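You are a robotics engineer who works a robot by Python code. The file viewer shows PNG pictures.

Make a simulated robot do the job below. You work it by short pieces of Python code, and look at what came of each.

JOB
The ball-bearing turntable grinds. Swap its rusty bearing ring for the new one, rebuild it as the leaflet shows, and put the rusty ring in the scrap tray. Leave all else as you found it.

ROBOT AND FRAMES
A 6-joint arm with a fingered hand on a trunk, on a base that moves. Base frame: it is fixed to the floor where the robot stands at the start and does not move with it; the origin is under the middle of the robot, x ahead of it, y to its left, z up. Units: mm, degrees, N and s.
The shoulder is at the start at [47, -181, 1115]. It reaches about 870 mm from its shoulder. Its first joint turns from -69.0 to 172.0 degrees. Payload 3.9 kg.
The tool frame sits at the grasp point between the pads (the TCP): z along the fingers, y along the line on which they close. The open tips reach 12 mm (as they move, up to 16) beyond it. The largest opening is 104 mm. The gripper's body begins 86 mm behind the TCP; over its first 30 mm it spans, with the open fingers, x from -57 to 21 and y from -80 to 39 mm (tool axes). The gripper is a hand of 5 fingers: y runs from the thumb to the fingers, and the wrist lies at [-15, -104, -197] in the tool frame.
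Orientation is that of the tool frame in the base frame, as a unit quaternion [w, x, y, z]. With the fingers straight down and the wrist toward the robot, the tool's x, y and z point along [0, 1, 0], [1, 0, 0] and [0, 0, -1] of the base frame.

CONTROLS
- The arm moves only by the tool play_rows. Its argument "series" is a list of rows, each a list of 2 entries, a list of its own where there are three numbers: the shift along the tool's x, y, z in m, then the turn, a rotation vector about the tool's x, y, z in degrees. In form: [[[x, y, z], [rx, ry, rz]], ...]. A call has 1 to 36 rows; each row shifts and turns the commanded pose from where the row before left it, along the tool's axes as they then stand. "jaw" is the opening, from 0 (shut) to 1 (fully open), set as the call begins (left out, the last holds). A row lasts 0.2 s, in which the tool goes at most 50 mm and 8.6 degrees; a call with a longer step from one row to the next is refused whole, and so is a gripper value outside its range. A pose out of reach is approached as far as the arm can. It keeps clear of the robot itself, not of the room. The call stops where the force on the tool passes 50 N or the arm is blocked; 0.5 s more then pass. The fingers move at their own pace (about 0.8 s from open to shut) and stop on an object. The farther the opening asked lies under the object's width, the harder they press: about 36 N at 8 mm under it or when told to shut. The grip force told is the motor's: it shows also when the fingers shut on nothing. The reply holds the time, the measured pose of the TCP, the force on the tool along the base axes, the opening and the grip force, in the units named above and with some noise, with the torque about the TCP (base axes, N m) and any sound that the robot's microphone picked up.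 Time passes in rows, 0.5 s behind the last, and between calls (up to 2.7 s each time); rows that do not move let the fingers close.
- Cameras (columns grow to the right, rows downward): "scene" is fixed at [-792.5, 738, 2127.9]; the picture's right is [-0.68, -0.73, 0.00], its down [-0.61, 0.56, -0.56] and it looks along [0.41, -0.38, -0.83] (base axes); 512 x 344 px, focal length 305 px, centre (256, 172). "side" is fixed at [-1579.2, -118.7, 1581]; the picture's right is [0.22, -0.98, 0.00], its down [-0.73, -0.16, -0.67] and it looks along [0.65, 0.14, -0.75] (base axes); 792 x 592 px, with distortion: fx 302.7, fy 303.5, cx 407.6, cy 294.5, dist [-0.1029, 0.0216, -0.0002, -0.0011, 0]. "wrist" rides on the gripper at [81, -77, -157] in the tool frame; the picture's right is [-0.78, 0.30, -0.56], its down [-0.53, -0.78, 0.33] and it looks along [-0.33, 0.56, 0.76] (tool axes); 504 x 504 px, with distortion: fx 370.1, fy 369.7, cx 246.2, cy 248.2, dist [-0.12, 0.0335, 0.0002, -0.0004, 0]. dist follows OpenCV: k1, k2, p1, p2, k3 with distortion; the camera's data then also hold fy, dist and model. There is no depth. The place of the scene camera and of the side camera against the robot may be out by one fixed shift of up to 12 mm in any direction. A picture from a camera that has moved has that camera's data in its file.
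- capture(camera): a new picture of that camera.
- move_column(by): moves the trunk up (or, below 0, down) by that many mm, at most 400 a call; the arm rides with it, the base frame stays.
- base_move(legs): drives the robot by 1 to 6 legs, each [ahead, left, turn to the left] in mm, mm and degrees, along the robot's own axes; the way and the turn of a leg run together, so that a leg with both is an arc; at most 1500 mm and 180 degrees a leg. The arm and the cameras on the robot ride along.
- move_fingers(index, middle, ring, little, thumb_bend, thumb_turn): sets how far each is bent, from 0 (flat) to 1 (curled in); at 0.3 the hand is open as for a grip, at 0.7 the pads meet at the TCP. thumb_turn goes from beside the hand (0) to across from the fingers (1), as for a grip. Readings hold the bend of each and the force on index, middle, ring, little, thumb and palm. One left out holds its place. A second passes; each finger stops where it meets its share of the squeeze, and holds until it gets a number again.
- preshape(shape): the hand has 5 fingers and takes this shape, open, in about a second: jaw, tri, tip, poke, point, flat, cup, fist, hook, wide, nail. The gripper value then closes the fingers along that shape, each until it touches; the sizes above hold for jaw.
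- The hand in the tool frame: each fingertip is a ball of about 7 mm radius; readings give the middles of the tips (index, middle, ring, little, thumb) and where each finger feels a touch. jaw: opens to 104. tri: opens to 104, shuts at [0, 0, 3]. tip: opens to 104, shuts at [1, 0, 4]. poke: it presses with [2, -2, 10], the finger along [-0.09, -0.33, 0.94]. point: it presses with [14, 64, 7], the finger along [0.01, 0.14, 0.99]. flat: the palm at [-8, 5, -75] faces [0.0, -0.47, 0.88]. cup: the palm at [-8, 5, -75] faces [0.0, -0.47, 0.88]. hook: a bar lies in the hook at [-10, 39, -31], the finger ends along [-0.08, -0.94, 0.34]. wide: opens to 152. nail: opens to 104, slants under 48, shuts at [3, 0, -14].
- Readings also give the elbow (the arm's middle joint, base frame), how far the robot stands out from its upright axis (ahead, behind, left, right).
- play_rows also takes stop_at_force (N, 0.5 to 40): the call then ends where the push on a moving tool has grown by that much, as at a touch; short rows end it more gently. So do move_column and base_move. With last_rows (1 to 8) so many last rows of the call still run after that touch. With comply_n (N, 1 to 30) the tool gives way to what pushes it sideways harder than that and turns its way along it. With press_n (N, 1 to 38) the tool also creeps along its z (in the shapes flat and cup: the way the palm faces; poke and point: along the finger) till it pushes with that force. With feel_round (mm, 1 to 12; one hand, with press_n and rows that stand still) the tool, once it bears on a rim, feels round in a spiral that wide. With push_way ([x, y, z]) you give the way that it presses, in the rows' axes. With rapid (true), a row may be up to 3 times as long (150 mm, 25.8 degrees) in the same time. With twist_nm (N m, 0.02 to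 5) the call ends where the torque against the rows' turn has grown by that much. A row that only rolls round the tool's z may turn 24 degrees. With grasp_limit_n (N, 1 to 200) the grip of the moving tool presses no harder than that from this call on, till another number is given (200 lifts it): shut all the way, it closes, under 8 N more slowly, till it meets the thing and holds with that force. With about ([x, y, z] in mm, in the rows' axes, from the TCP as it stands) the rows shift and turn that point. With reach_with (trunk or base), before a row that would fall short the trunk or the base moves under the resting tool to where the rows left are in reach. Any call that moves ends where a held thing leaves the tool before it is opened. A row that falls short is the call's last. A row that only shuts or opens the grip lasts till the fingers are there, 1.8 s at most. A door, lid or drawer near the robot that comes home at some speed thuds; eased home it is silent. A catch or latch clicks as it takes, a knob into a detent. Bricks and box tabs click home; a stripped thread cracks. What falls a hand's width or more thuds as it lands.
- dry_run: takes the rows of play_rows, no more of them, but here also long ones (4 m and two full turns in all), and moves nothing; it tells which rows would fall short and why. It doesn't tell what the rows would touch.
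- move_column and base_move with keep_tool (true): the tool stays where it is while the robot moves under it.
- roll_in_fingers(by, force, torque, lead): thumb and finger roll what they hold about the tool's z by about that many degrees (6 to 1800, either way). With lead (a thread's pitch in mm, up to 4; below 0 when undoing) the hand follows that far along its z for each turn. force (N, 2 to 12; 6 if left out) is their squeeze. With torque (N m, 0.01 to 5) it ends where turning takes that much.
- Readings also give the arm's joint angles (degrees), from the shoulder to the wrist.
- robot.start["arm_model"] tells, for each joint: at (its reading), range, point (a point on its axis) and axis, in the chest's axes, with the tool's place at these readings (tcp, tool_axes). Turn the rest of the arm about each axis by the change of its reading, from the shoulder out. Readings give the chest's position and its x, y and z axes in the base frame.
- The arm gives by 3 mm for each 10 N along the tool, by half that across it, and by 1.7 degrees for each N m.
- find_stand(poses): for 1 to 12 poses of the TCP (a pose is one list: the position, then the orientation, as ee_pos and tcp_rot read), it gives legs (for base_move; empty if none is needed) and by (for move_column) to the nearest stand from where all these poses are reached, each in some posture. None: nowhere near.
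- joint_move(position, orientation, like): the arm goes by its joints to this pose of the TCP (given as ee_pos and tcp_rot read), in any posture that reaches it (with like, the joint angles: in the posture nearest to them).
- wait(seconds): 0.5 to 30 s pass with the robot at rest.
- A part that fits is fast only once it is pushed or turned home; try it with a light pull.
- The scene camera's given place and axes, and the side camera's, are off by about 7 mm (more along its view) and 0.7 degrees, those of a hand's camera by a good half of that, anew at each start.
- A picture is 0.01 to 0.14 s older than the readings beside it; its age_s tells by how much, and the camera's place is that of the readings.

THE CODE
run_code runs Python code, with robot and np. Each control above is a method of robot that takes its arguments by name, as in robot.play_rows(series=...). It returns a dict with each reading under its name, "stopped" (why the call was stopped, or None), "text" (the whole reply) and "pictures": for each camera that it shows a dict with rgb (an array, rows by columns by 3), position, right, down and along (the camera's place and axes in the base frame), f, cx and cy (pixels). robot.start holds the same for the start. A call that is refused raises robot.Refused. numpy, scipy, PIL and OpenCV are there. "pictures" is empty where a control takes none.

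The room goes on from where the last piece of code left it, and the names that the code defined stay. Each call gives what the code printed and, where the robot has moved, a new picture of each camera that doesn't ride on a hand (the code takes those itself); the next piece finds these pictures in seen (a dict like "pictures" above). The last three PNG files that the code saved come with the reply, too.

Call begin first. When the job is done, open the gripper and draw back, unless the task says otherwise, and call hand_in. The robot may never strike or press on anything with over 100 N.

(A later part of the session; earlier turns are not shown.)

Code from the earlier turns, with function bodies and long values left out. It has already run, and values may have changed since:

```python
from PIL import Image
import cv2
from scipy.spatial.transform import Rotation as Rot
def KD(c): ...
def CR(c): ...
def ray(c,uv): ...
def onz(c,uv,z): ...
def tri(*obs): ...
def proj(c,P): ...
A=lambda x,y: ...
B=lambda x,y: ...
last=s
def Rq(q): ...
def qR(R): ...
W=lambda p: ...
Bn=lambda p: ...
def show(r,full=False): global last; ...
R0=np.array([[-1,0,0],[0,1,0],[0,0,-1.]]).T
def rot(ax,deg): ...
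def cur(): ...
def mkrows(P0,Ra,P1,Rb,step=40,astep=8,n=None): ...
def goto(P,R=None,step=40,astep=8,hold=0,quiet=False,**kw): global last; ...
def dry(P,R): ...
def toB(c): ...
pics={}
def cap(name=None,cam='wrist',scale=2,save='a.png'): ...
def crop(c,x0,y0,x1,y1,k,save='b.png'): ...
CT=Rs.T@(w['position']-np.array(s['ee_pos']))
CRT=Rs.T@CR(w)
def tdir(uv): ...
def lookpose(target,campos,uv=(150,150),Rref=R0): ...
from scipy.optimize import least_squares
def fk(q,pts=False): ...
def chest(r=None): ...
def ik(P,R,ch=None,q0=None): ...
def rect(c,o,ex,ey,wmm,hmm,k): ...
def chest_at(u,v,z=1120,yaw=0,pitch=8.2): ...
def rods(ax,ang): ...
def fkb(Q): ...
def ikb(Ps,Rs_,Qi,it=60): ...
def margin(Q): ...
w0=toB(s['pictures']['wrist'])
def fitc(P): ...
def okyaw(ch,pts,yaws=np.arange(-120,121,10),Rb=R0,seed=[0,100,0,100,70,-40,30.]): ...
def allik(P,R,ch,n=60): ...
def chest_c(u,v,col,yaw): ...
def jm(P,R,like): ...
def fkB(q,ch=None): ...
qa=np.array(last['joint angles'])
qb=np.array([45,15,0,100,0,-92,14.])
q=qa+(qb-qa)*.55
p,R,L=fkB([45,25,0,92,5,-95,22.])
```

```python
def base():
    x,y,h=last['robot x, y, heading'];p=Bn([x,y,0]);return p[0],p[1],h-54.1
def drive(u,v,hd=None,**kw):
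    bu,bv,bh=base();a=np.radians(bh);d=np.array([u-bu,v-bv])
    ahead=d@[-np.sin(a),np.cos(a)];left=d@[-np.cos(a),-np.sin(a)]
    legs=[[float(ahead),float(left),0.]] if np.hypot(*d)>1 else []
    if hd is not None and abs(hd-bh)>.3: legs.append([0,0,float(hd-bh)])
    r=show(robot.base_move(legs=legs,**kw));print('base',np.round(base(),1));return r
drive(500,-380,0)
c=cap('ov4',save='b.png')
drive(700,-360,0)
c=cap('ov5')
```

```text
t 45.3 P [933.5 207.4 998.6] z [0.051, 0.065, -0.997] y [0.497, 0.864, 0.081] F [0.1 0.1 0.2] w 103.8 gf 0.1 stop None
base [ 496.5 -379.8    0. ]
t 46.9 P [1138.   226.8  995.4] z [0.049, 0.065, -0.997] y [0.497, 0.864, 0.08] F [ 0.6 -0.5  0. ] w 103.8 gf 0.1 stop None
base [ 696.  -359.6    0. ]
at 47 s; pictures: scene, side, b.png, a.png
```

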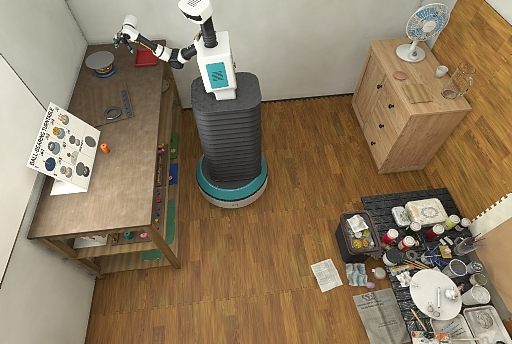

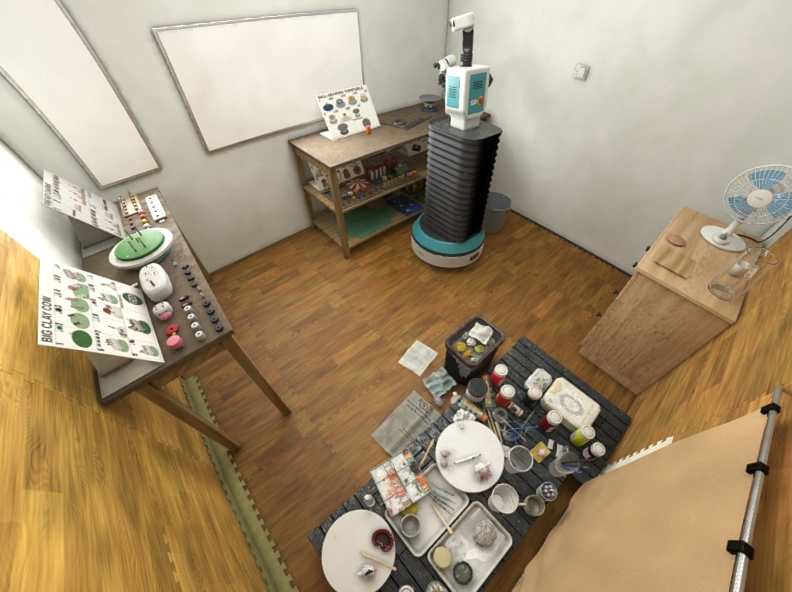

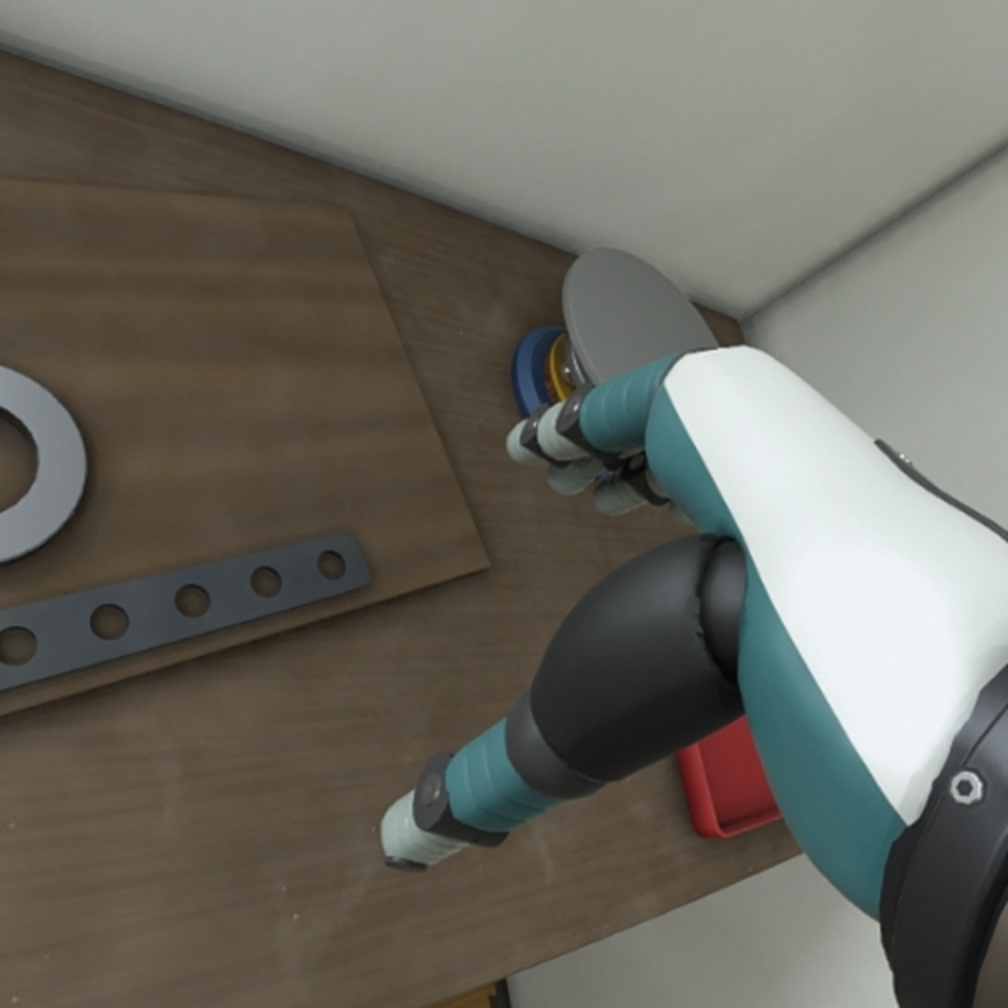

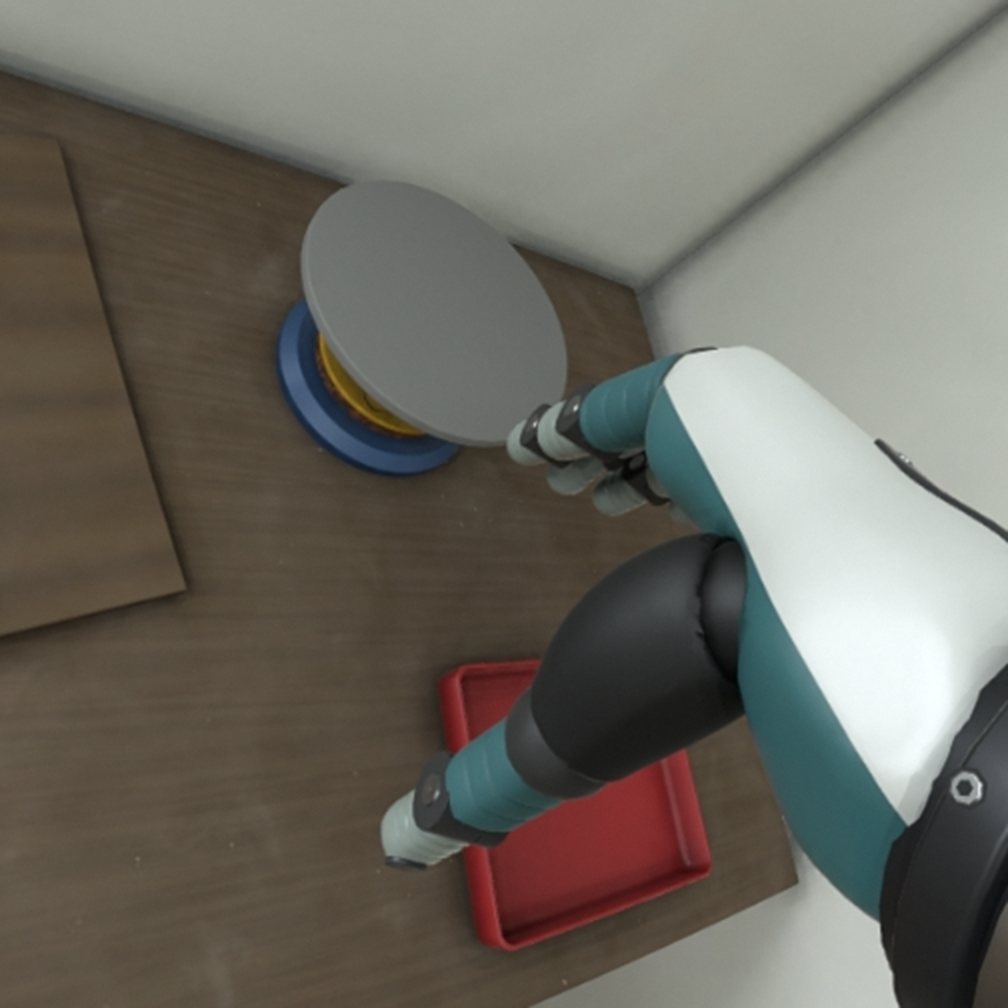

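```python
H=lambda x,y:(x/2-.25,y/2-.25)
p=pics
print('board FR',tri((p['ov4'],H(490,567)),(p['ov5'],H(186,589))))
print('board BR',tri((p['ov3'],H(551,249)),(p['ov4'],H(347,207)),(p['ov5'],H(58,139))))
print('board FL',tri((p['ov3'],H(337,668)),(p['ov1'],H(343,782)),(p['leaf1'],H(587,939))))
print('hole1',tri((p['ov3'],H(367,605)),(p['ov1'],H(376,730)),(p['leaf1'],H(618,895))))
print('hole2',tri((p['ov3'],H(422,587)),(p['ov1'],H(425,720)),(p['leaf1'],H(659,897)),(p['ov4'],H(16,645))))
print('hole6',tri((p['ov3'],H(590,529)),(p['leaf1'],H(787,903)),(p['ov4'],H(332,564))))
print('bench BR',tri((p['ov4'],H(738,320)),(p['ov5'],H(636,291))))
print('speck',tri((p['ov3'],H(360,933)),(p['ov1'],H(360,933))))
e5=[(308,262),(325,207),(380,182),(450,200),(520,255),(560,325),(566,370),(480,442),(410,412),(345,345),(317,298)]
e4=[(568,300),(578,262),(610,249),(655,270),(695,308),(575,335),(595,380)]
for z in (860,870,880,890): print(z,fitc([onz(p['ov5'],H(*e),z) for e in e5]),fitc([onz(p['ov4'],H(*e),z) for e in e4]))
for z in (790,):
    print('front edge',onz(p['ov5'],H(798,881),z),onz(p['ov5'],H(540,1003),z),onz(p['ov3'],H(250,1003),z),onz(p['ov3'],H(770,813),z))
    print('back edge',onz(p['ov5'],H(0,70),z),onz(p['ov5'],H(636,291),z))
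L_=[robot.wait(seconds=.5) for i in range(5)]
print([ (r['ee_pos'],r['tcp_rot']) for r in L_]);last=L_[-1]
```

```text
board FR (array([1125.7,  311.5,  765.7]), [1.0, 1.0])
board BR (array([1044.8,  595. ,  771.9]), [2.5, 2.1, 3.3])
board FL (array([781. , 221. , 761.9]), [3.9, 1.9, 5.7])
hole1 (array([801.6, 255. , 770.5]), [3.2, 2.4, 5.3])
hole2 (array([843. , 265.5, 770.5]), [2.4, 1.5, 6.3, 3.4])
hole6 (array([1002.1,  310.1,  774.1]), [2.1, 5.6, 3.5])
bench BR (array([1604.6,  661. ,  756.8]), [2.4, 2.4])
speck (array([686.5, 112.7, 946.9]), [0.9, 0.9])
860 (array([1257.4,  462.5]), 91.6, 0.98) (array([1256.8,  459.3]), 97.8, 0.56)
870 (array([1249.1,  453. ]), 88.4, 0.95) (array([1241.3,  449.3]), 94.3, 0.54)
880 (array([1240.8,  443.5]), 85.2, 0.91) (array([1225.9,  439.3]), 90.9, 0.52)
890 (array([1232.6,  434.1]), 81.9, 0.88) (array([1210.4,  429.3]), 87.5, 0.5)
front edge [1549.7   78.4  790. ] [1290.3   75.1  790. ] [707.3  69.7 790. ] [1109.3   73.9  790. ]
back edge [1009.8  612.2  790. ] [1552.5  617.5  790. ]
[([1047.0, 211.0, 995.0], [0.026, 0.544, 0.838, 0.03]), ([1044.7, 211.8, 996.6], [0.027, 0.544, 0.838, 0.03]), ([1044.7, 211.7, 996.5], [0.027, 0.544, 0.838, 0.03]), ([1044.7, 211.7, 996.5], [0.027, 0.544, 0.838, 0.03]), ([1044.7, 211.7, 996.5], [0.027, 0.544, 0.838, 0.03])]
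at 49 s; pictures: scene, side
```

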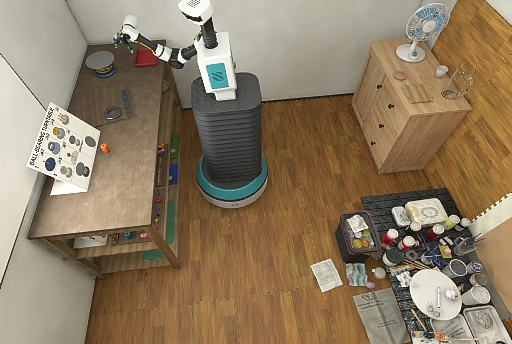

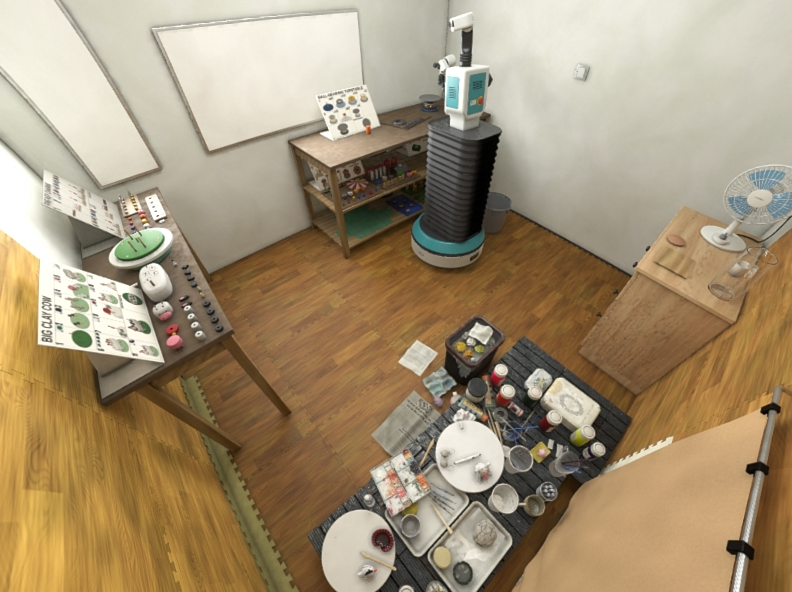

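```python
def settle(t=.5):
    global last
    last=robot.wait(seconds=t);return last
def chk(P,R,n=12):
    P0,Ra=cur();cp,cr=chest();q=np.array(last['joint angles'])[None];worst=(0,999,999)
    rv=Rot.from_matrix(Ra.T@R).as_rotvec()
    for t in np.linspace(0,1,n+1)[1:]:
        p=P0+(np.array(P)-P0)*t;Rr=Ra@Rot.from_rotvec(rv*t).as_matrix()
        q,e,sv,ps=ikb((cr.T@(p-cp))[None],(cr.T@Rr)[None],q,30)
        worst=(max(worst[0],e[0]),min(worst[1],margin(q)[0]),min(worst[2],sv[0]))
    return q[0],np.round(worst,1),cp+cr@ps[0,2]
cands=[([1060,200,930],rot('z',-30)@R0),([1100,230,960],rot('z',10)@R0),([1100,200,960],rot('z',45)@R0),([1050,200,950],rot('z',-70)@R0),([1080,270,950],rot('z',-25)@rot('x',30)@R0),([1000,230,940],rot('z',-10)@rot('x',-10)@R0)]
for P,R in cands: print(chk(P,R))
print(onz(w0,(148,145),0),onz(w0,(150,137),30))
```

```text
(array([ 37.1,  15. ,   0. , 100.2,  -2.5, -99.8,  24.4]), array([ 0. , 15.2, 85.7]), array([ 967.8, -130.2,  928.1]))
(array([ 45. ,  31.4,   0. ,  89.7,  37.5, -93.7,  -7.9]), array([ 0. , 18.8, 80.2]), array([1054.6, -121.9,  985.9]))
(array([  48.1,   38.2,    0. ,   82.9,   62.9, -101. ,  -38.4]), array([ 0. , 14. , 69.3]), array([1086.7, -127.1, 1013.5]))
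(array([  46.5,    3.7,    0. ,   85.8,  -33.1, -108.9,   51.5]), array([ 0. ,  6.1, 87.3]), array([903.7, -84.4, 955.8]))
(array([ 29.7,  13.9,   0. ,  97.9, -13.5, -61.7,  25.8]), array([ 0. , 20.7, 86.8]), array([ 961.3, -163.8,  903.2]))
(array([  48.3,    9.2,    0. ,   88.6,    4.5, -105.7,    7.3]), array([ 0. ,  9.3, 86.3]), array([934.9, -80. , 966.1]))
[1601.    84.9    0. ] [1604.2   99.3   30. ]
at 49 s; pictures: none, as the robot has not moved
```

```python
for i,(P,R) in enumerate(cands):
    goto(P,R,step=30,astep=7);settle(.8);cap('k%d'%i,save=None)
def sheet(names,fn,cols=3,k=1):
    ims=[pics[n]['rgb'] for n in names]
    while len(ims)%cols: ims.append(ims[0]*0)
    im=np.vstack([np.hstack(ims[i:i+cols]) for i in range(0,len(ims),cols)])
    Image.fromarray(im).resize((int(im.shape[1]*k),int(im.shape[0]*k)),Image.LANCZOS).save(fn)
sheet(['k%d'%i for i in range(6)],'a.png')
```

```text
t 50.7 P [1057.6  198.7  931.6] z [0.002, 0.002, -1.0] y [0.503, 0.864, 0.003] F [ 0.2 -0.7 -0.8] w 103.8 gf 0.0 stop None
t 53.3 P [1102.   231.   959.5] z [-0.004, 0.0, -1.0] y [-0.174, 0.985, 0.001] F [-0.5 -0.3 -0.1] w 103.8 gf 0.1 stop None
t 55.5 P [1098.5  199.3  959.3] z [-0.0, -0.003, -1.0] y [-0.708, 0.706, -0.002] F [ 0.3 -0.  -0.4] w 103.8 gf 0.1 stop None
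t 60.3 P [1051.6  200.4  950.4] z [-0.004, -0.001, -1.0] y [0.941, 0.339, -0.004] F [ 0.7 -0.1 -0.1] w 103.8 gf 0.0 stop None
t 63.0 P [1079.5  268.9  948.4] z [0.211, 0.45, -0.868] y [0.365, 0.787, 0.497] F [ 0.  -1.1 -0.5] w 103.8 gf 0.0 stop None
t 65.7 P [1000.7  230.4  941.8] z [-0.028, -0.172, -0.985] y [0.172, 0.969, -0.174] F [ 0.9 -0.1  0.7] w 103.8 gf 0.2 stop None
at 66 s; pictures: scene, side, a.png
```

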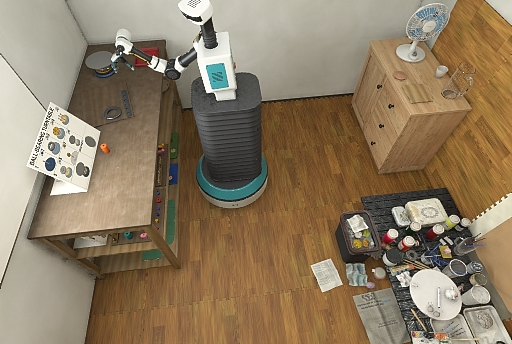

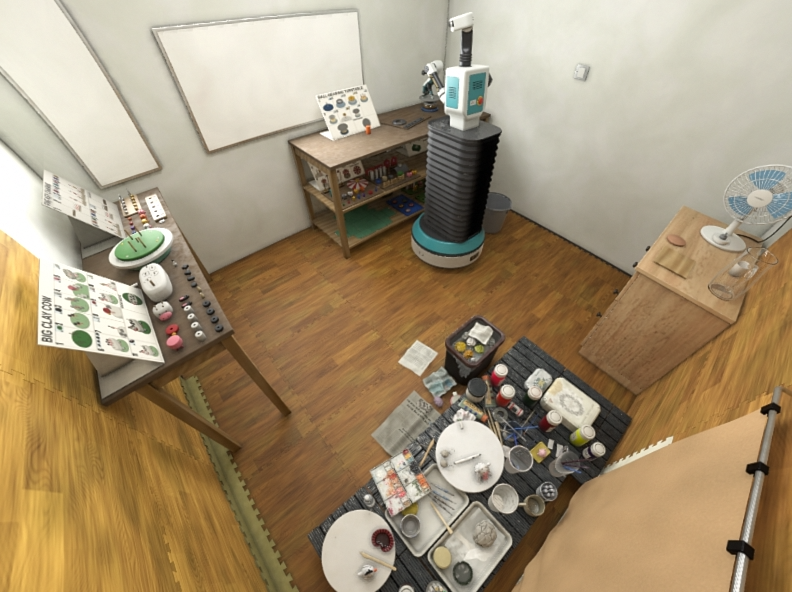

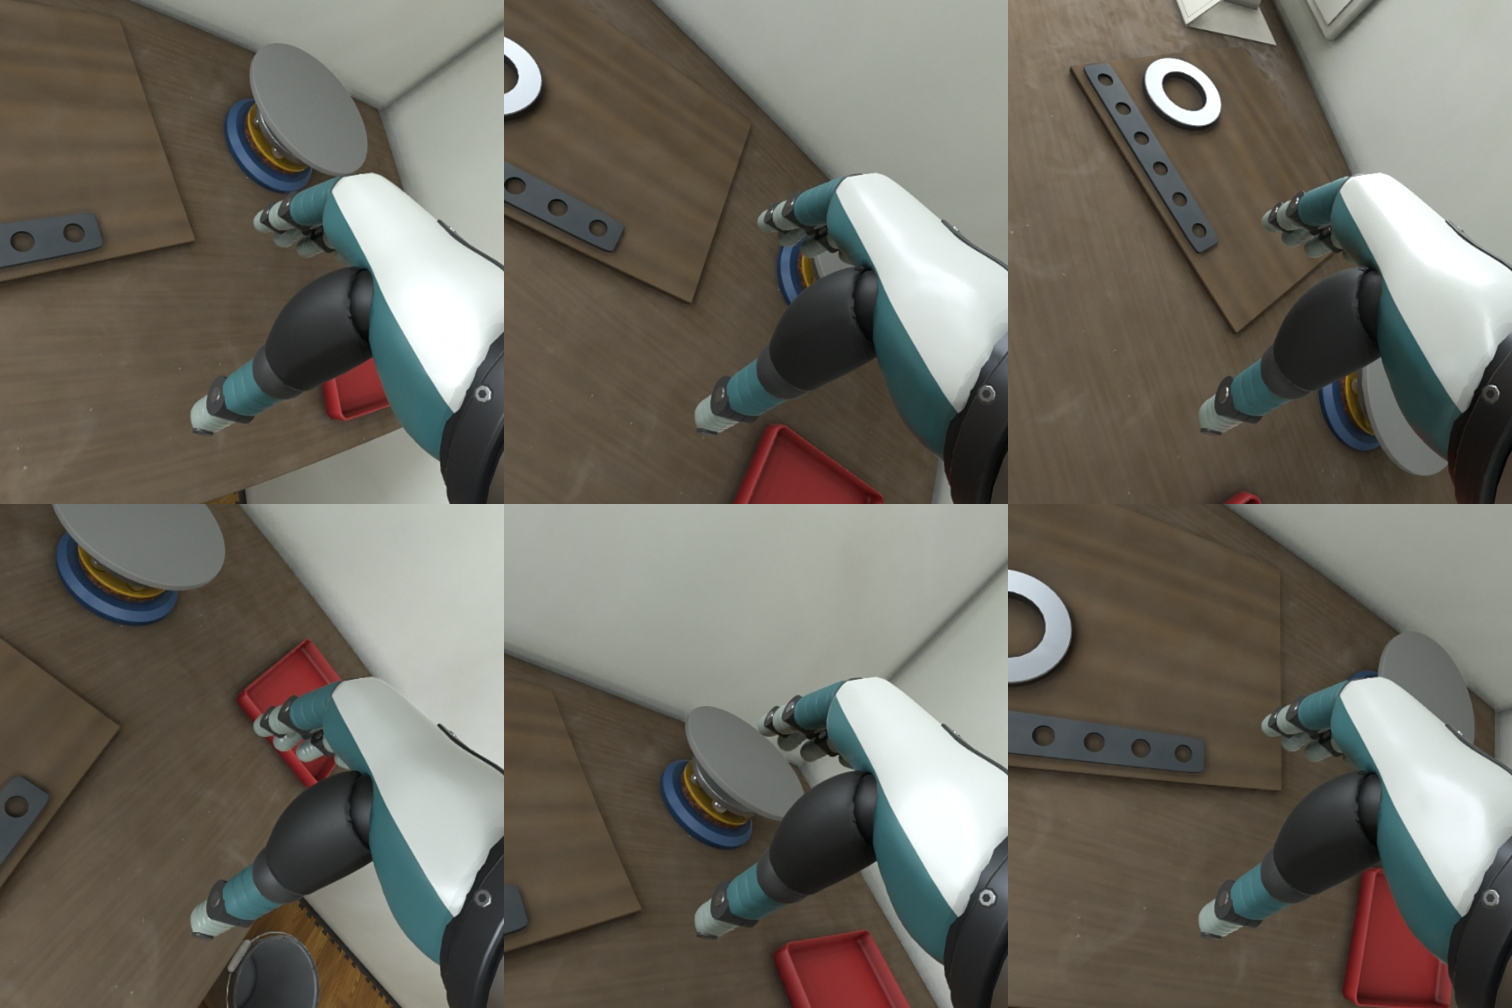

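```python
obs={'FR':{'k0':(194.5,240.5),'k1':(188,302),'k2':(230,331.5),'k3':(119.5,223),'k4':(136,405.5),'k5':(273,285.5)},
'BR':{'k0':(120,19),'k1':(246,124),'k4':(49,189),'k5':(272,69)},
'h6':{'k0':(73.5,232.5),'k1':(94,227.5),'k2':(191,230),'k3':(16,301),'k5':(175,249)},
'h5':{'k0':(22,241),'k1':(53.5,207),'k2':(171.5,199),'k5':(132.5,243.5)},
'h4':{'k1':(11.5,186),'k2':(152.5,168),'k5':(86.5,237.5)},
'h3':{'k2':(134,138),'k5':(35,231)},
'sp':{'k0':(25,468),'k2':(134,492),'k3':(32,431)}}
from PIL import ImageDraw
def zoomsheet(items,fn,hw=16,k=6,cols=8):
    tiles=[]
    for c,(x,y),lab in items:
        M=np.array([[1/k,0,x-hw+.5/k],[0,1/k,y-hw+.5/k]])
        t=cv2.warpAffine(c['rgb'],M,(2*hw*k,2*hw*k),flags=cv2.INTER_CUBIC|cv2.WARP_INVERSE_MAP)
        t=np.clip(t.astype(float)*1.6,0,255).astype('u1')
        cv2.drawMarker(t,(hw*k,hw*k),(255,0,0),cv2.MARKER_CROSS,9,1);cv2.putText(t,lab,(2,12),0,.45,(255,255,0),1);tiles.append(t)
    while len(tiles)%cols: tiles.append(tiles[0]*0)
    Image.fromarray(np.vstack([np.hstack(tiles[i:i+cols]) for i in range(0,len(tiles),cols)])).save(fn)
zoomsheet([(pics[n],uv,f+n) for f in obs for n,uv in obs[f].items()],'a.png',cols=7)
for f in obs: print(f,tri(*[(pics[n],uv) for n,uv in obs[f].items()]))
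for n in ['k0','k1','k2','k3','k4','k5']:
    c=pics[n];P,R=c['tool'];print(R.T@(c['position']-P),np.degrees(Rot.from_matrix(CRT.T@R.T@CR(c)).as_rotvec()).round(2).tolist())
```

```text
FR (array([1112.4,  302.2,  787.7]), [2.5, 1.8, 1.8, 4.0, 1.2, 5.3])
BR (array([1039.7,  567.9,  786.8]), [2.2, 1.6, 3.3, 3.3])
h6 (array([999.4, 296.3, 792. ]), [2.0, 1.3, 3.3, 4.2, 5.4])
h5 (array([960.5, 287.9, 787.6]), [3.9, 1.5, 3.3, 3.3])
h4 (array([920.6, 279.1, 784.2]), [2.6, 3.4, 1.5])
h3 (array([881.1, 267.6, 785.4]), [1.9, 1.9])
sp (array([ 998.8,  171.3, 1106.7]), [50.0, 128.5, 91.8])
[  80.2  -75.3 -156.3] [-0.13, 0.2, 0.1]
[  81.2  -75.3 -156.3] [-0.08, -0.01, 0.22]
[  79.3  -77.5 -156.5] [0.11, 0.09, -0.02]
[  81.   -77.6 -156.1] [-0.09, 0.06, -0.06]
[  82.9  -76.5 -156.3] [-0.21, 0.04, 0.03]
[  80.6  -75.5 -157.1] [-0.03, 0.0, 0.15]
at 66 s; pictures: a.png
```

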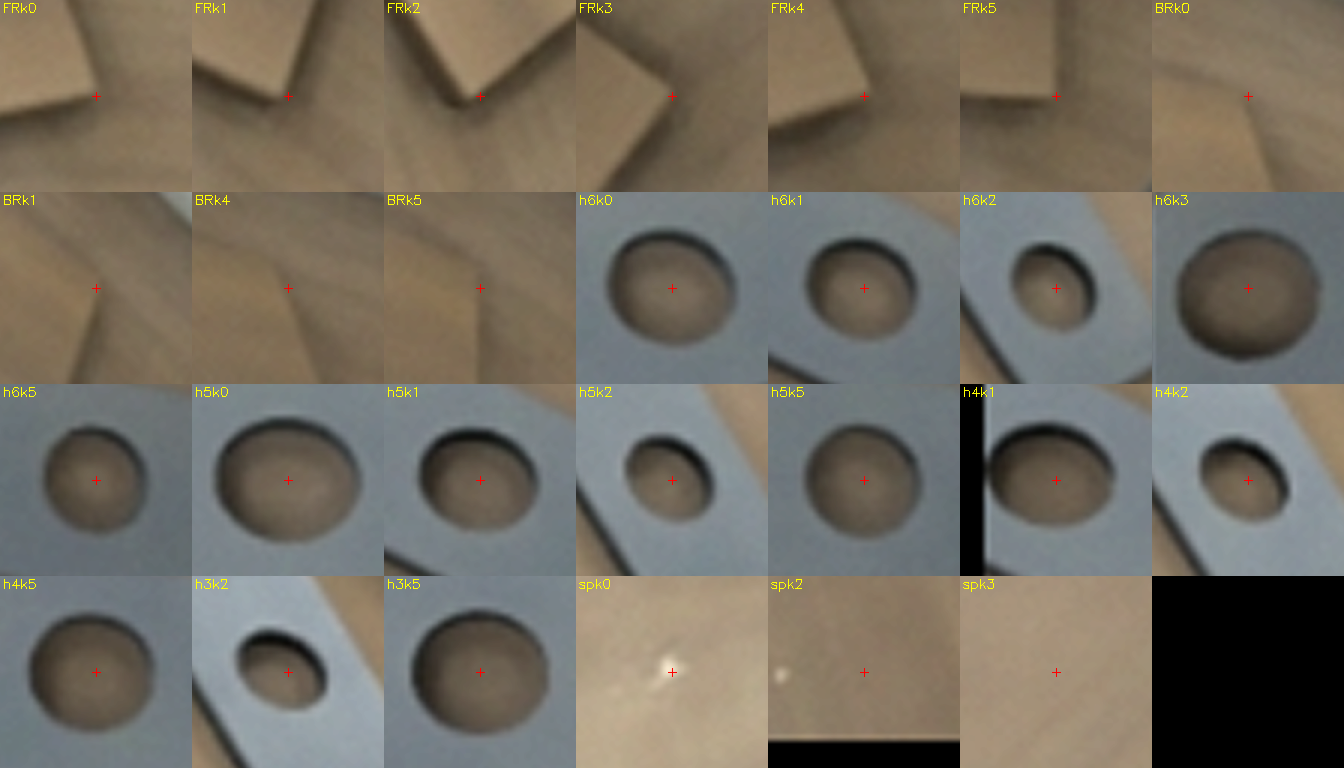

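```python
corr={('FR','k1'):(-1.2,0),('FR','k2'):(-1.5,0),('FR','k3'):(.3,-.8),('FR','k4'):(.7,-.3),('FR','k5'):(-.3,0),('BR','k1'):(.5,-.5),('BR','k4'):(-1.5,-3),('BR','k5'):(0,-2.5),
('h6','k0'):(0,-.2),('h6','k1'):(-.4,0),('h6','k2'):(-.3,-.3),('h6','k3'):(.1,1),('h6','k5'):(-.1,-.2),('h5','k1'):(-.2,-.1),('h5','k2'):(-.3,-.4),('h5','k5'):(-.1,0),('h4','k1'):(-.7,-.8),('h4','k2'):(-.6,-.1),('h4','k5'):(-.7,0),('h3','k2'):(-.9,-.5),('h3','k5'):(0,-.1)}
obs.pop('sp')
for (f,n),d in corr.items(): obs[f][n]=tuple(np.add(obs[f][n],d))
def adj(c,m,mode='cam'):
    c=dict(c)
    if mode=='cam': Rc=CR(c);pc=np.array(c['position'])
    else: P,R=c['tool'];Rc=R@CRT;pc=P+R@CT
    Rt=Rc@CRT.T
    c['position']=pc+Rt@m[:3];Rn=Rt@Rot.from_rotvec(np.radians(m[3:6])).as_matrix()@CRT
    c['right'],c['down'],c['along']=Rn.T;return c
fs=list(obs)
for mode in('cam','tool'):
    x0=np.r_[np.zeros(6),np.concatenate([tri(*[(pics[n],uv) for n,uv in obs[f].items()])[0] for f in fs])]
    def res(x):
        r=[]
        for i,f in enumerate(fs):
            for n,uv in obs[f].items(): r+=list(proj(adj(pics[n],x[:6],mode),x[6+3*i:9+3*i])[0]-uv)
        return np.r_[r,x[:3]/4*.5,x[3:6]/.4*.5]
    o=least_squares(res,x0);print(mode,o.x[:6].round(2).tolist(),np.sqrt(np.mean(o.fun[:-6]**2)));print(o.x[6:].reshape(-1,3));print(o.fun.reshape(-1,2).T)
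```

```text
cam [4.29, -7.72, -2.39, 0.56, -0.17, 0.08] 0.48355925629855984
[[1117.3  303.1  765.7]
 [1038.7  584.3  766.7]
 [ 996.2  297.2  770.2]
 [ 956.4  285.8  770.5]
 [ 915.7  275.   768.9]
 [ 875.2  263.8  768.9]]
[[-0.9  0.4 -0.3  0.2  0.8 -0.5 -0.8  1.1 -0.1 -0.1 -1.1  0.4  0.1  0.6 -0.2 -0.6  0.3  0.2  0.3 -0.   0.2 -0.1  0.2 -0.1  0.5 -0.3 -0.2]
 [-1.2 -0.  -0.4 -0.6  1.   0.3  0.3 -0.2 -0.6  0.8  0.1 -0.1 -0.1 -0.6  0.3  0.   0.   0.   0.4 -0.1  0.2  0.1  0.   0.1 -1.   0.7  0.1]]
tool [2.08, -4.2, -7.86, 0.82, 0.13, 0.53] 0.5093949332678945
[[1118.6  301.7  770.3]
 [1041.   582.6  771.1]
 [ 997.8  297.1  774.5]
 [ 957.4  286.2  774.1]
 [ 917.7  275.   774.4]
 [ 877.2  263.7  775.4]]
[[ 0.9 -0.7 -0.1 -0.5  0.3 -0.2  0.3  0.6 -0.3 -0.   1.  -0.4  0.2 -0.4 -0.1  1.  -0.9 -0.  -0.4 -0.7  0.1  0.3 -0.1  0.   0.3 -1.   0.2]
 [-1.  -0.2  0.5  0.6  0.   0.1  1.1 -0.9 -0.1 -0.3  0.1 -0.5  0.6  0.6 -0.3  0.  -0.6  0.5 -0.4 -0.5  0.7 -0.1 -0.  -0.  -0.5  1.   0.7]]
at 66 s; pictures: none, as the robot has not moved
```

```python
def toolcam(m):
    c=dict(pics['k5']);c['position']=CT+m[:3];c['right'],c['down'],c['along']=(Rot.from_rotvec(np.radians(m[3:6])).as_matrix()@CRT).T;return c
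def drawtips(c,ms,fn,box=(170,180,350,460),k=4,tips=None):
    x0,y0,x1,y1=box
    im=np.array(Image.fromarray(c['rgb'][y0:y1,x0:x1]).resize(((x1-x0)*k,(y1-y0)*k),Image.LANCZOS))
    for m,col in zip(ms,[(255,0,0),(0,255,0),(0,0,255)]):
        tc=toolcam(np.array(m,float))
        for t in tips or last['fingertips']:
            uv=proj(tc,t)[0];r=7*370/np.linalg.norm(t-tc['position'])
            cv2.circle(im,(int((uv[0]-x0+.5)*k),int((uv[1]-y0+.5)*k)),int(r*k),col,1)
    Image.fromarray(im).save(fn)
drawtips(pics['k5'],[np.zeros(6),[4.29,-7.72,-2.39,.56,-.17,.08],[2.08,-4.2,-7.86,.82,.13,.53]],'a.png')
cts=[]
for n,c in pics.items():
    if n.startswith('k'): P,R=c['tool'];cts.append(R.T@(c['position']-P))
print(np.mean(cts,0),CT)
```

```text
[  80.9  -76.3 -156.5] [  80.5  -77.6 -156. ]
at 66 s; pictures: a.png
```

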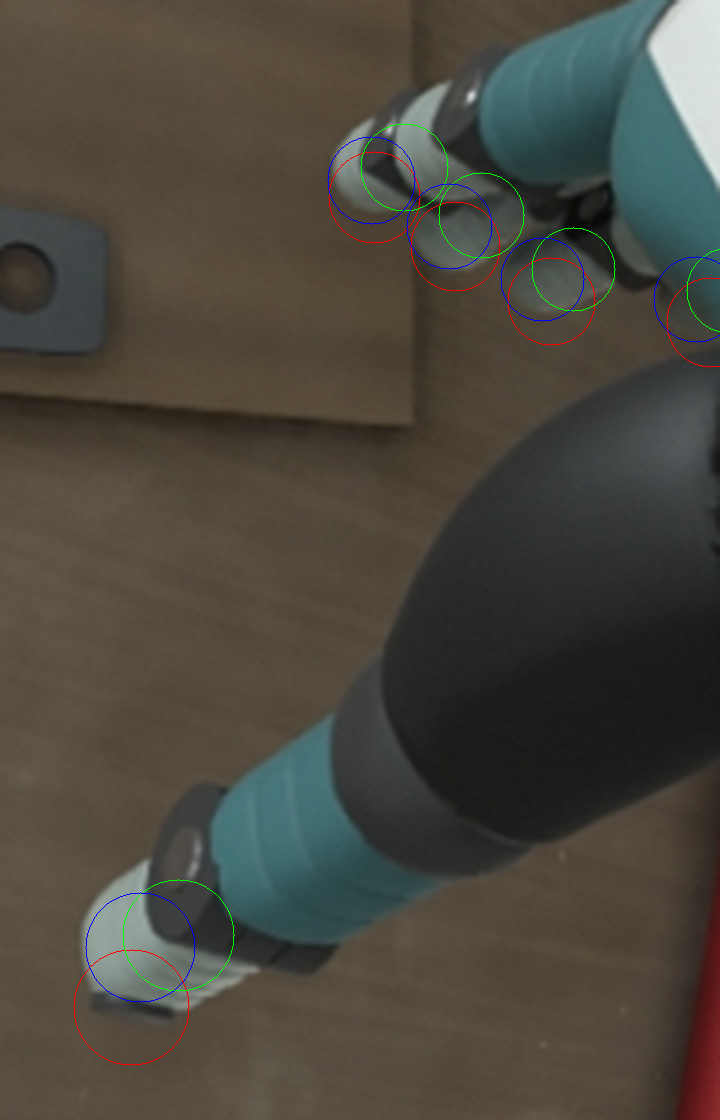

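```python
CT=np.array([80.9,-76.6,-156.6])
tipobs=[([5.0,57.6,3.7],(376,170)),([0,-58.4,1.5],(137,952)),([-10.8,59.2,3.7],(455,228)),([-27.8,58.2,-.4],(546,272))]
tipobs=[(np.array(t),(170+x/4-.5,180+y/4-.5)) for t,(x,y) in tipobs]
def adj(c,m,mode='avg'):
    c=dict(c);P,R=c['tool'];wgt={'cam':0,'tool':1,'avg':.5}[mode]
    Rc=CR(c);pc=np.array(c['position']);Rt=Rc@CRT.T
    Rt=Rt@Rot.from_rotvec(wgt*Rot.from_matrix(Rt.T@R).as_rotvec()).as_matrix();pc=pc*(1-wgt)+wgt*(P+R@CT)
    c['position']=pc+Rt@m[:3];Rn=Rt@Rot.from_rotvec(np.radians(m[3:6])).as_matrix()@CRT
    c['right'],c['down'],c['along']=Rn.T;return c
for mode in('cam','tool','avg'):
    def res(x):
        r=[]
        for i,f in enumerate(fs):
            for n,uv in obs[f].items(): r+=list(proj(adj(pics[n],x[:6],mode),x[6+3*i:9+3*i])[0]-uv)
        tc=toolcam(x[:6])
        for t,uv in tipobs: r+=list((proj(tc,t)[0]-uv)*.5)
        return np.r_[r,x[:3]/4*.5,x[3:6]/.4*.5]
    o=least_squares(res,x0);print(mode,o.x[:6].round(2).tolist(),np.sqrt(np.mean(o.fun[:-14]**2)),o.fun[-14:-6]*2);print(o.x[6:].reshape(-1,3).tolist().__repr__()[:0],o.x[6:].reshape(-1,3).round(1).tolist())
MM=o.x[:6].copy()
goto([1050,230,980],rot('z',-20)@R0)
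FT={}
for b in (0.0,0.1,0.2,0.3,0.4,0.5,0.6):
    r=robot.move_fingers(index=b,middle=b,ring=b,little=b,thumb_bend=b,thumb_turn=.97);last=r;FT[b]=r['fingertips'];print(b,r['bend'],r['fingertips'])
    if b==0: cap('flat',save='a.png')
for tt in (1.0,0.8,0.6,0.3):
    r=robot.move_fingers(index=0,middle=0,ring=0,little=0,thumb_bend=0,thumb_turn=tt);last=r;print(tt,r['fingertips'][4])
```

```text
cam [-0.2, -5.33, -5.46, 0.89, 0.37, 0.05] 0.5918010863365023 [ 0.9  1.6  1.  -0.9  0.8 -1.   1.4  1.4]
 [[1117.6, 302.3, 768.6], [1039.2, 582.8, 768.9], [997.3, 296.6, 774.1], [957.7, 285.7, 773.9], [917.0, 275.3, 772.4], [876.6, 264.3, 772.1]]
tool [0.85, -5.06, -6.26, 0.84, 0.22, 0.47] 0.5266448277282118 [-0.6  1.7  0.9 -1.  -0.7 -1.1 -0.2  1.1]
 [[1118.4, 301.6, 769.9], [1040.6, 581.4, 771.0], [997.9, 296.9, 773.8], [957.5, 286.0, 773.3], [917.9, 274.8, 773.7], [877.4, 263.5, 774.7]]
avg [0.31, -5.19, -5.83, 0.86, 0.29, 0.26] 0.3554583388504637 [ 0.1  1.6  0.9 -0.9  0.1 -1.   0.6  1.2]
 [[1118.0, 301.9, 769.3], [1039.9, 582.0, 770.0], [997.6, 296.7, 774.0], [957.6, 285.9, 773.7], [917.5, 275.1, 773.1], [877.1, 263.9, 773.4]]
t 67.3 P [1048.8  231.3  978.6] z [-0.01, -0.003, -1.0] y [0.339, 0.941, -0.006] F [-0.7 -0.9  0.3] w 103.8 gf 0.1 stop None
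0.0 [0.14, 0.02, 0.0, 0.0, 0.04, 0.95] [[9.9, 79.4, -8.8], [-10.5, 103.9, -18.1], [-33.1, 97.9, -24.1], [-53.7, 76.1, -36.0], [6.9, -79.3, -8.2]]
0.1 [0.11, 0.1, 0.1, 0.1, 0.14, 0.96] [[10.4, 83.5, -10.8], [-9.4, 92.8, -6.7], [-31.3, 86.6, -14.4], [-48.5, 71.3, -30.4], [5.8, -75.6, -5.9]]
0.2 [0.2, 0.2, 0.2, 0.19, 0.14, 0.97] [[7.8, 73.3, -3.6], [-11.5, 76.0, 0.5], [-29.2, 74.2, -6.1], [-46.3, 64.6, -23.8], [4.9, -68.9, -1.3]]
0.3 [0.3, 0.3, 0.3, 0.3, 0.29, 0.94] [[6.7, 59.2, 3.4], [-10.4, 59.2, 3.2], [-28.5, 60.0, 0.1], [-42.6, 57.6, -19.5], [5.7, -59.7, 1.8]]
0.4 [0.39, 0.4, 0.4, 0.41, 0.38, 0.97] [[5.9, 47.8, 3.6], [-10.9, 46.4, 3.9], [-28.5, 47.9, -0.2], [-42.4, 47.6, -14.1], [3.9, -47.3, 4.2]]
0.5 [0.5, 0.5, 0.5, 0.5, 0.52, 0.98] [[5.7, 33.8, 4.5], [-10.9, 32.8, 3.3], [-27.7, 34.4, 0.3], [-42.3, 35.7, -12.2], [3.8, -34.0, 4.4]]
0.6 [0.59, 0.6, 0.6, 0.6, 0.61, 0.99] [[6.2, 19.1, 5.0], [-11.1, 20.1, 4.2], [-28.8, 20.8, 0.1], [-43.2, 21.6, -11.8], [3.5, -21.4, 4.1]]
1.0 [1.7, -77.6, -7.0]
0.8 [32.0, -77.9, -10.8]
0.6 [58.9, -75.6, -22.8]
0.3 [91.2, -63.4, -50.5]
at 78 s; pictures: scene, side, a.png
```

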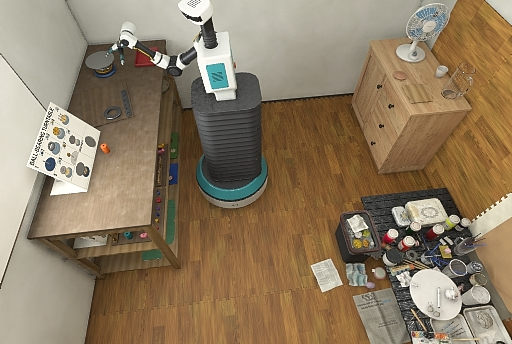

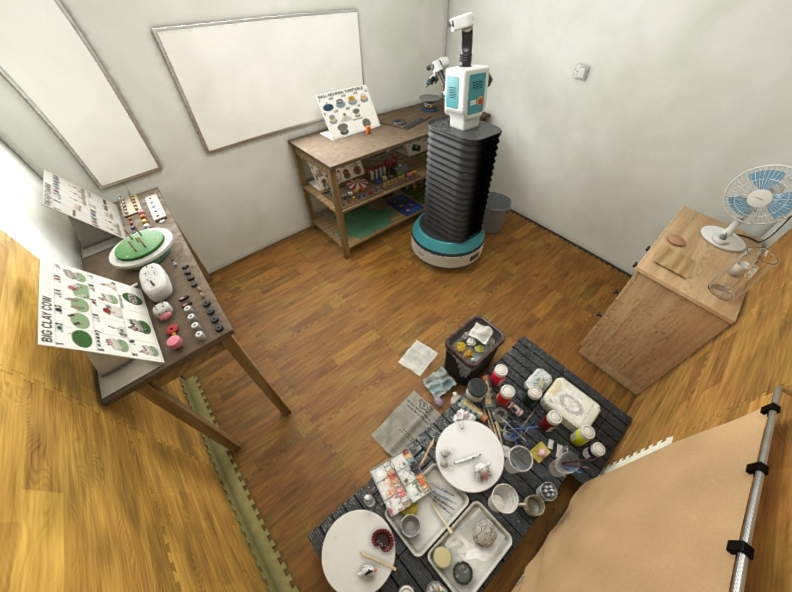

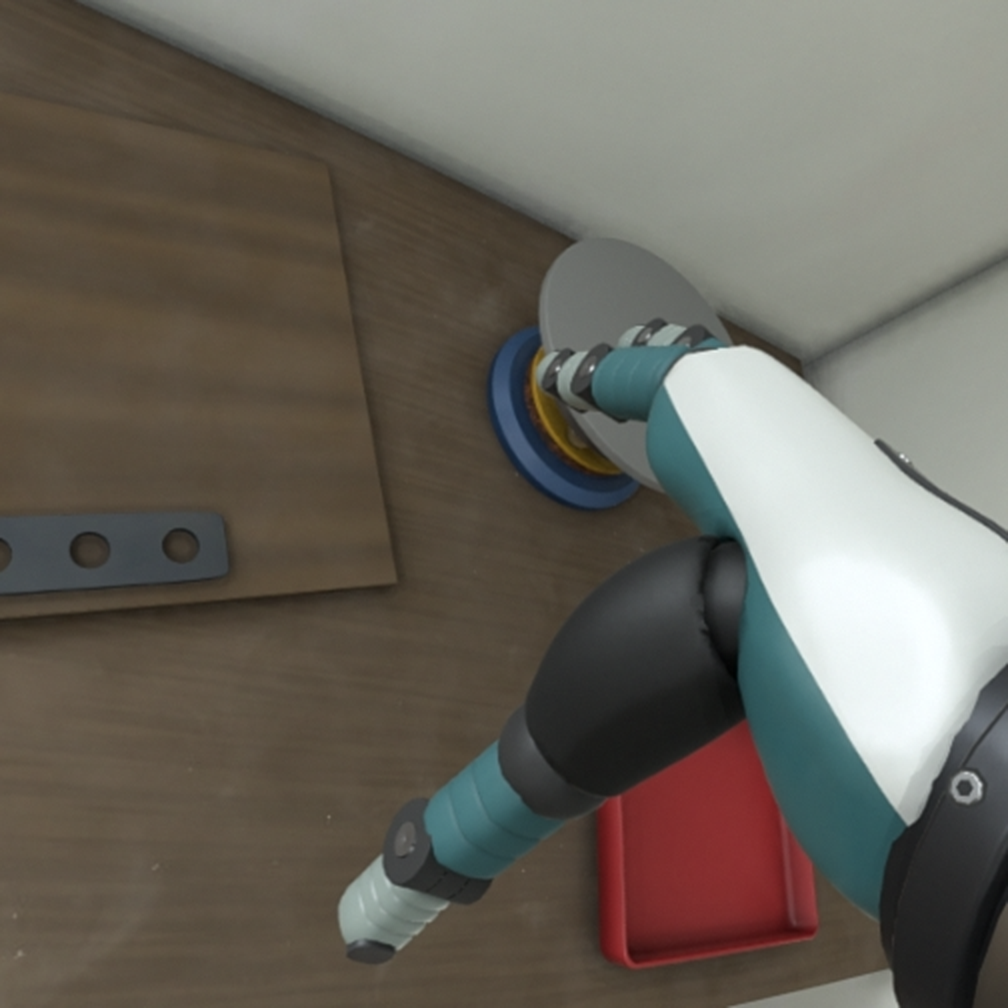

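```python
from scipy.ndimage import map_coordinates, gaussian_filter
show(robot.preshape(shape='jaw'))
def G(n): return adj(pics[n] if isinstance(n,str) else n,MM)
def circ(p,ang): return np.c_[p[0]+p[3]*np.cos(ang),p[1]+p[3]*np.sin(ang),np.full(len(ang),p[2])]
def edgepts(c,p,ang,w=4,thr=4,pol=None):
    img=gaussian_filter(c['rgb'].astype(float),(.6,.6,0))
    uv=proj(c,circ(p,ang));uv2=proj(c,circ(p,ang+1e-3));t=uv2-uv;t/=np.linalg.norm(t,axis=1,keepdims=True)
    nr=np.c_[t[:,1],-t[:,0]];ctr=proj(c,p[:3])[0];nr*=np.sign(((uv-ctr)*nr).sum(1))[:,None]
    ss=np.arange(-w,w+.01,.25);out=[]
    for a,u,n_,tt in zip(ang,uv,nr,t):
        if not(w+1<u[0]<502-w and w+1<u[1]<502-w): continue
        pr=0
        for o_ in(-1,0,1):
            X=u+o_*tt+ss[:,None]*n_
            pr=pr+np.stack([map_coordinates(img[...,k],[X[:,1],X[:,0]],order=1) for k in range(3)],1)/3
        g=(pr[4:]-pr[:-4]);g=np.linalg.norm(g,axis=1) if pol is None else g@np.array(pol,float)
        i=g.argmax()
        if g[i]<thr or i==0 or i==len(g)-1: continue
        lo,hi=max(0,i-3),min(len(g),i+4);ww=np.maximum(g[lo:hi]-.6*g[i],0)
        out.append((a,*(u+n_*(ss[2:-2][lo:hi]@ww/ww.sum())),*n_))
    return np.array(out).reshape(-1,5)
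def fitcirc(views,p,fix=(),ws=(6,3,2),pol=None,thr=4):
    # views: list of (camera, angle array in degrees)
    p=np.array(p,float);fr=[i for i in range(4) if i not in fix]
    for w in ws:
        E=[(c,edgepts(c,p,np.radians(a),w,thr,pol)) for c,a in views];E=[(c,e) for c,e in E if len(e)]
        def f(x):
            q=p.copy();q[fr]=x
            return np.concatenate([((proj(c,circ(q,e[:,0]))-e[:,1:3])*e[:,3:5]).sum(1) for c,e in E])
        o=least_squares(f,p[fr],loss='cauchy',f_scale=.5);p[fr]=o.x
    return p,round(float(np.median(np.abs(o.fun))),2),len(o.fun)
def overlay(items,fn,hw=90,k=3,cols=3,gain=1.3):
    # items: (camera, list of circles, centre point)
    tiles=[]
    for c,cs,ctr in items:
        x,y=proj(c,ctr)[0];M=np.array([[1/k,0,x-hw],[0,1/k,y-hw]])
        t=cv2.warpAffine(c['rgb'],M,(2*hw*k,2*hw*k),flags=cv2.INTER_CUBIC|cv2.WARP_INVERSE_MAP)
        t=np.clip(t*float(gain),0,255).astype('u1')
        for p,col in zip(cs,[(255,0,0),(0,255,0),(0,200,255),(255,0,255),(255,255,0),(255,128,0)]*9):
            for u in proj(c,circ(p,np.radians(np.arange(0,360,6 if p[3]>20 else 20)))):
                cv2.circle(t,(int(round((u[0]-x+hw)*k)),int(round((u[1]-y+hw)*k))),1,col,-1)
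        tiles.append(t)
    cols=min(cols,len(tiles))
    while len(tiles)%cols: tiles.append(tiles[0]*0)
    Image.fromarray(np.vstack([np.hstack(tiles[i:i+cols]) for i in range(0,len(tiles),cols)])).save(fn)
ALL=np.arange(0,360,4.)
e0=[(251,70),(268,44),(300,52),(345,90),(366,135),(352,170),(300,158),(265,112)]
for z in (840,850,860): print(z,fitc([onz(G('k0'),e,z) for e in e0]),fitc([onz(G('ov5'),H(*e),z) for e in e5]))
pl,e,n=fitcirc([(G(k),ALL) for k in('k0','k3','k4','ov5','flat')],[1258,455,853,90],ws=(8,5,3,2));print(pl,e,n)
bs,e,n=fitcirc([(G(k),np.arange(150,290,3.)) for k in('k0','k3','k4','ov5','flat')],[pl[0],pl[1],768,75],ws=(8,5,3,2),pol=(1,0,-1));print(bs,e,n)
overlay([(G(k),[pl,bs],[pl[0],pl[1],820]) for k in('k0','k3','k4','ov5')],'a.png',cols=2)
```

```text
t 79.2 P [1049.3  231.2  978.6] z [-0.009, -0.007, -1.0] y [0.336, 0.942, -0.01] F [ 0.9  0.1 -0.6] w 99.7 gf 0.0 stop None
840 (array([1270.9,  472.9]), 98.5, 2.31) (array([1267.5,  471.9]), 96.9, 1.17)
850 (array([1258.1,  460.9]), 94.6, 2.22) (array([1259.5,  462.7]), 93.8, 1.13)
860 (array([1245.4,  449. ]), 90.8, 2.13) (array([1251.5,  453.5]), 90.6, 1.09)
[1255.2  458.7  851.5   97. ] 0.49 307
[1251.8  457.2  760.9   72.8] 0.25 235
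at 79 s; pictures: scene, side, a.png
```

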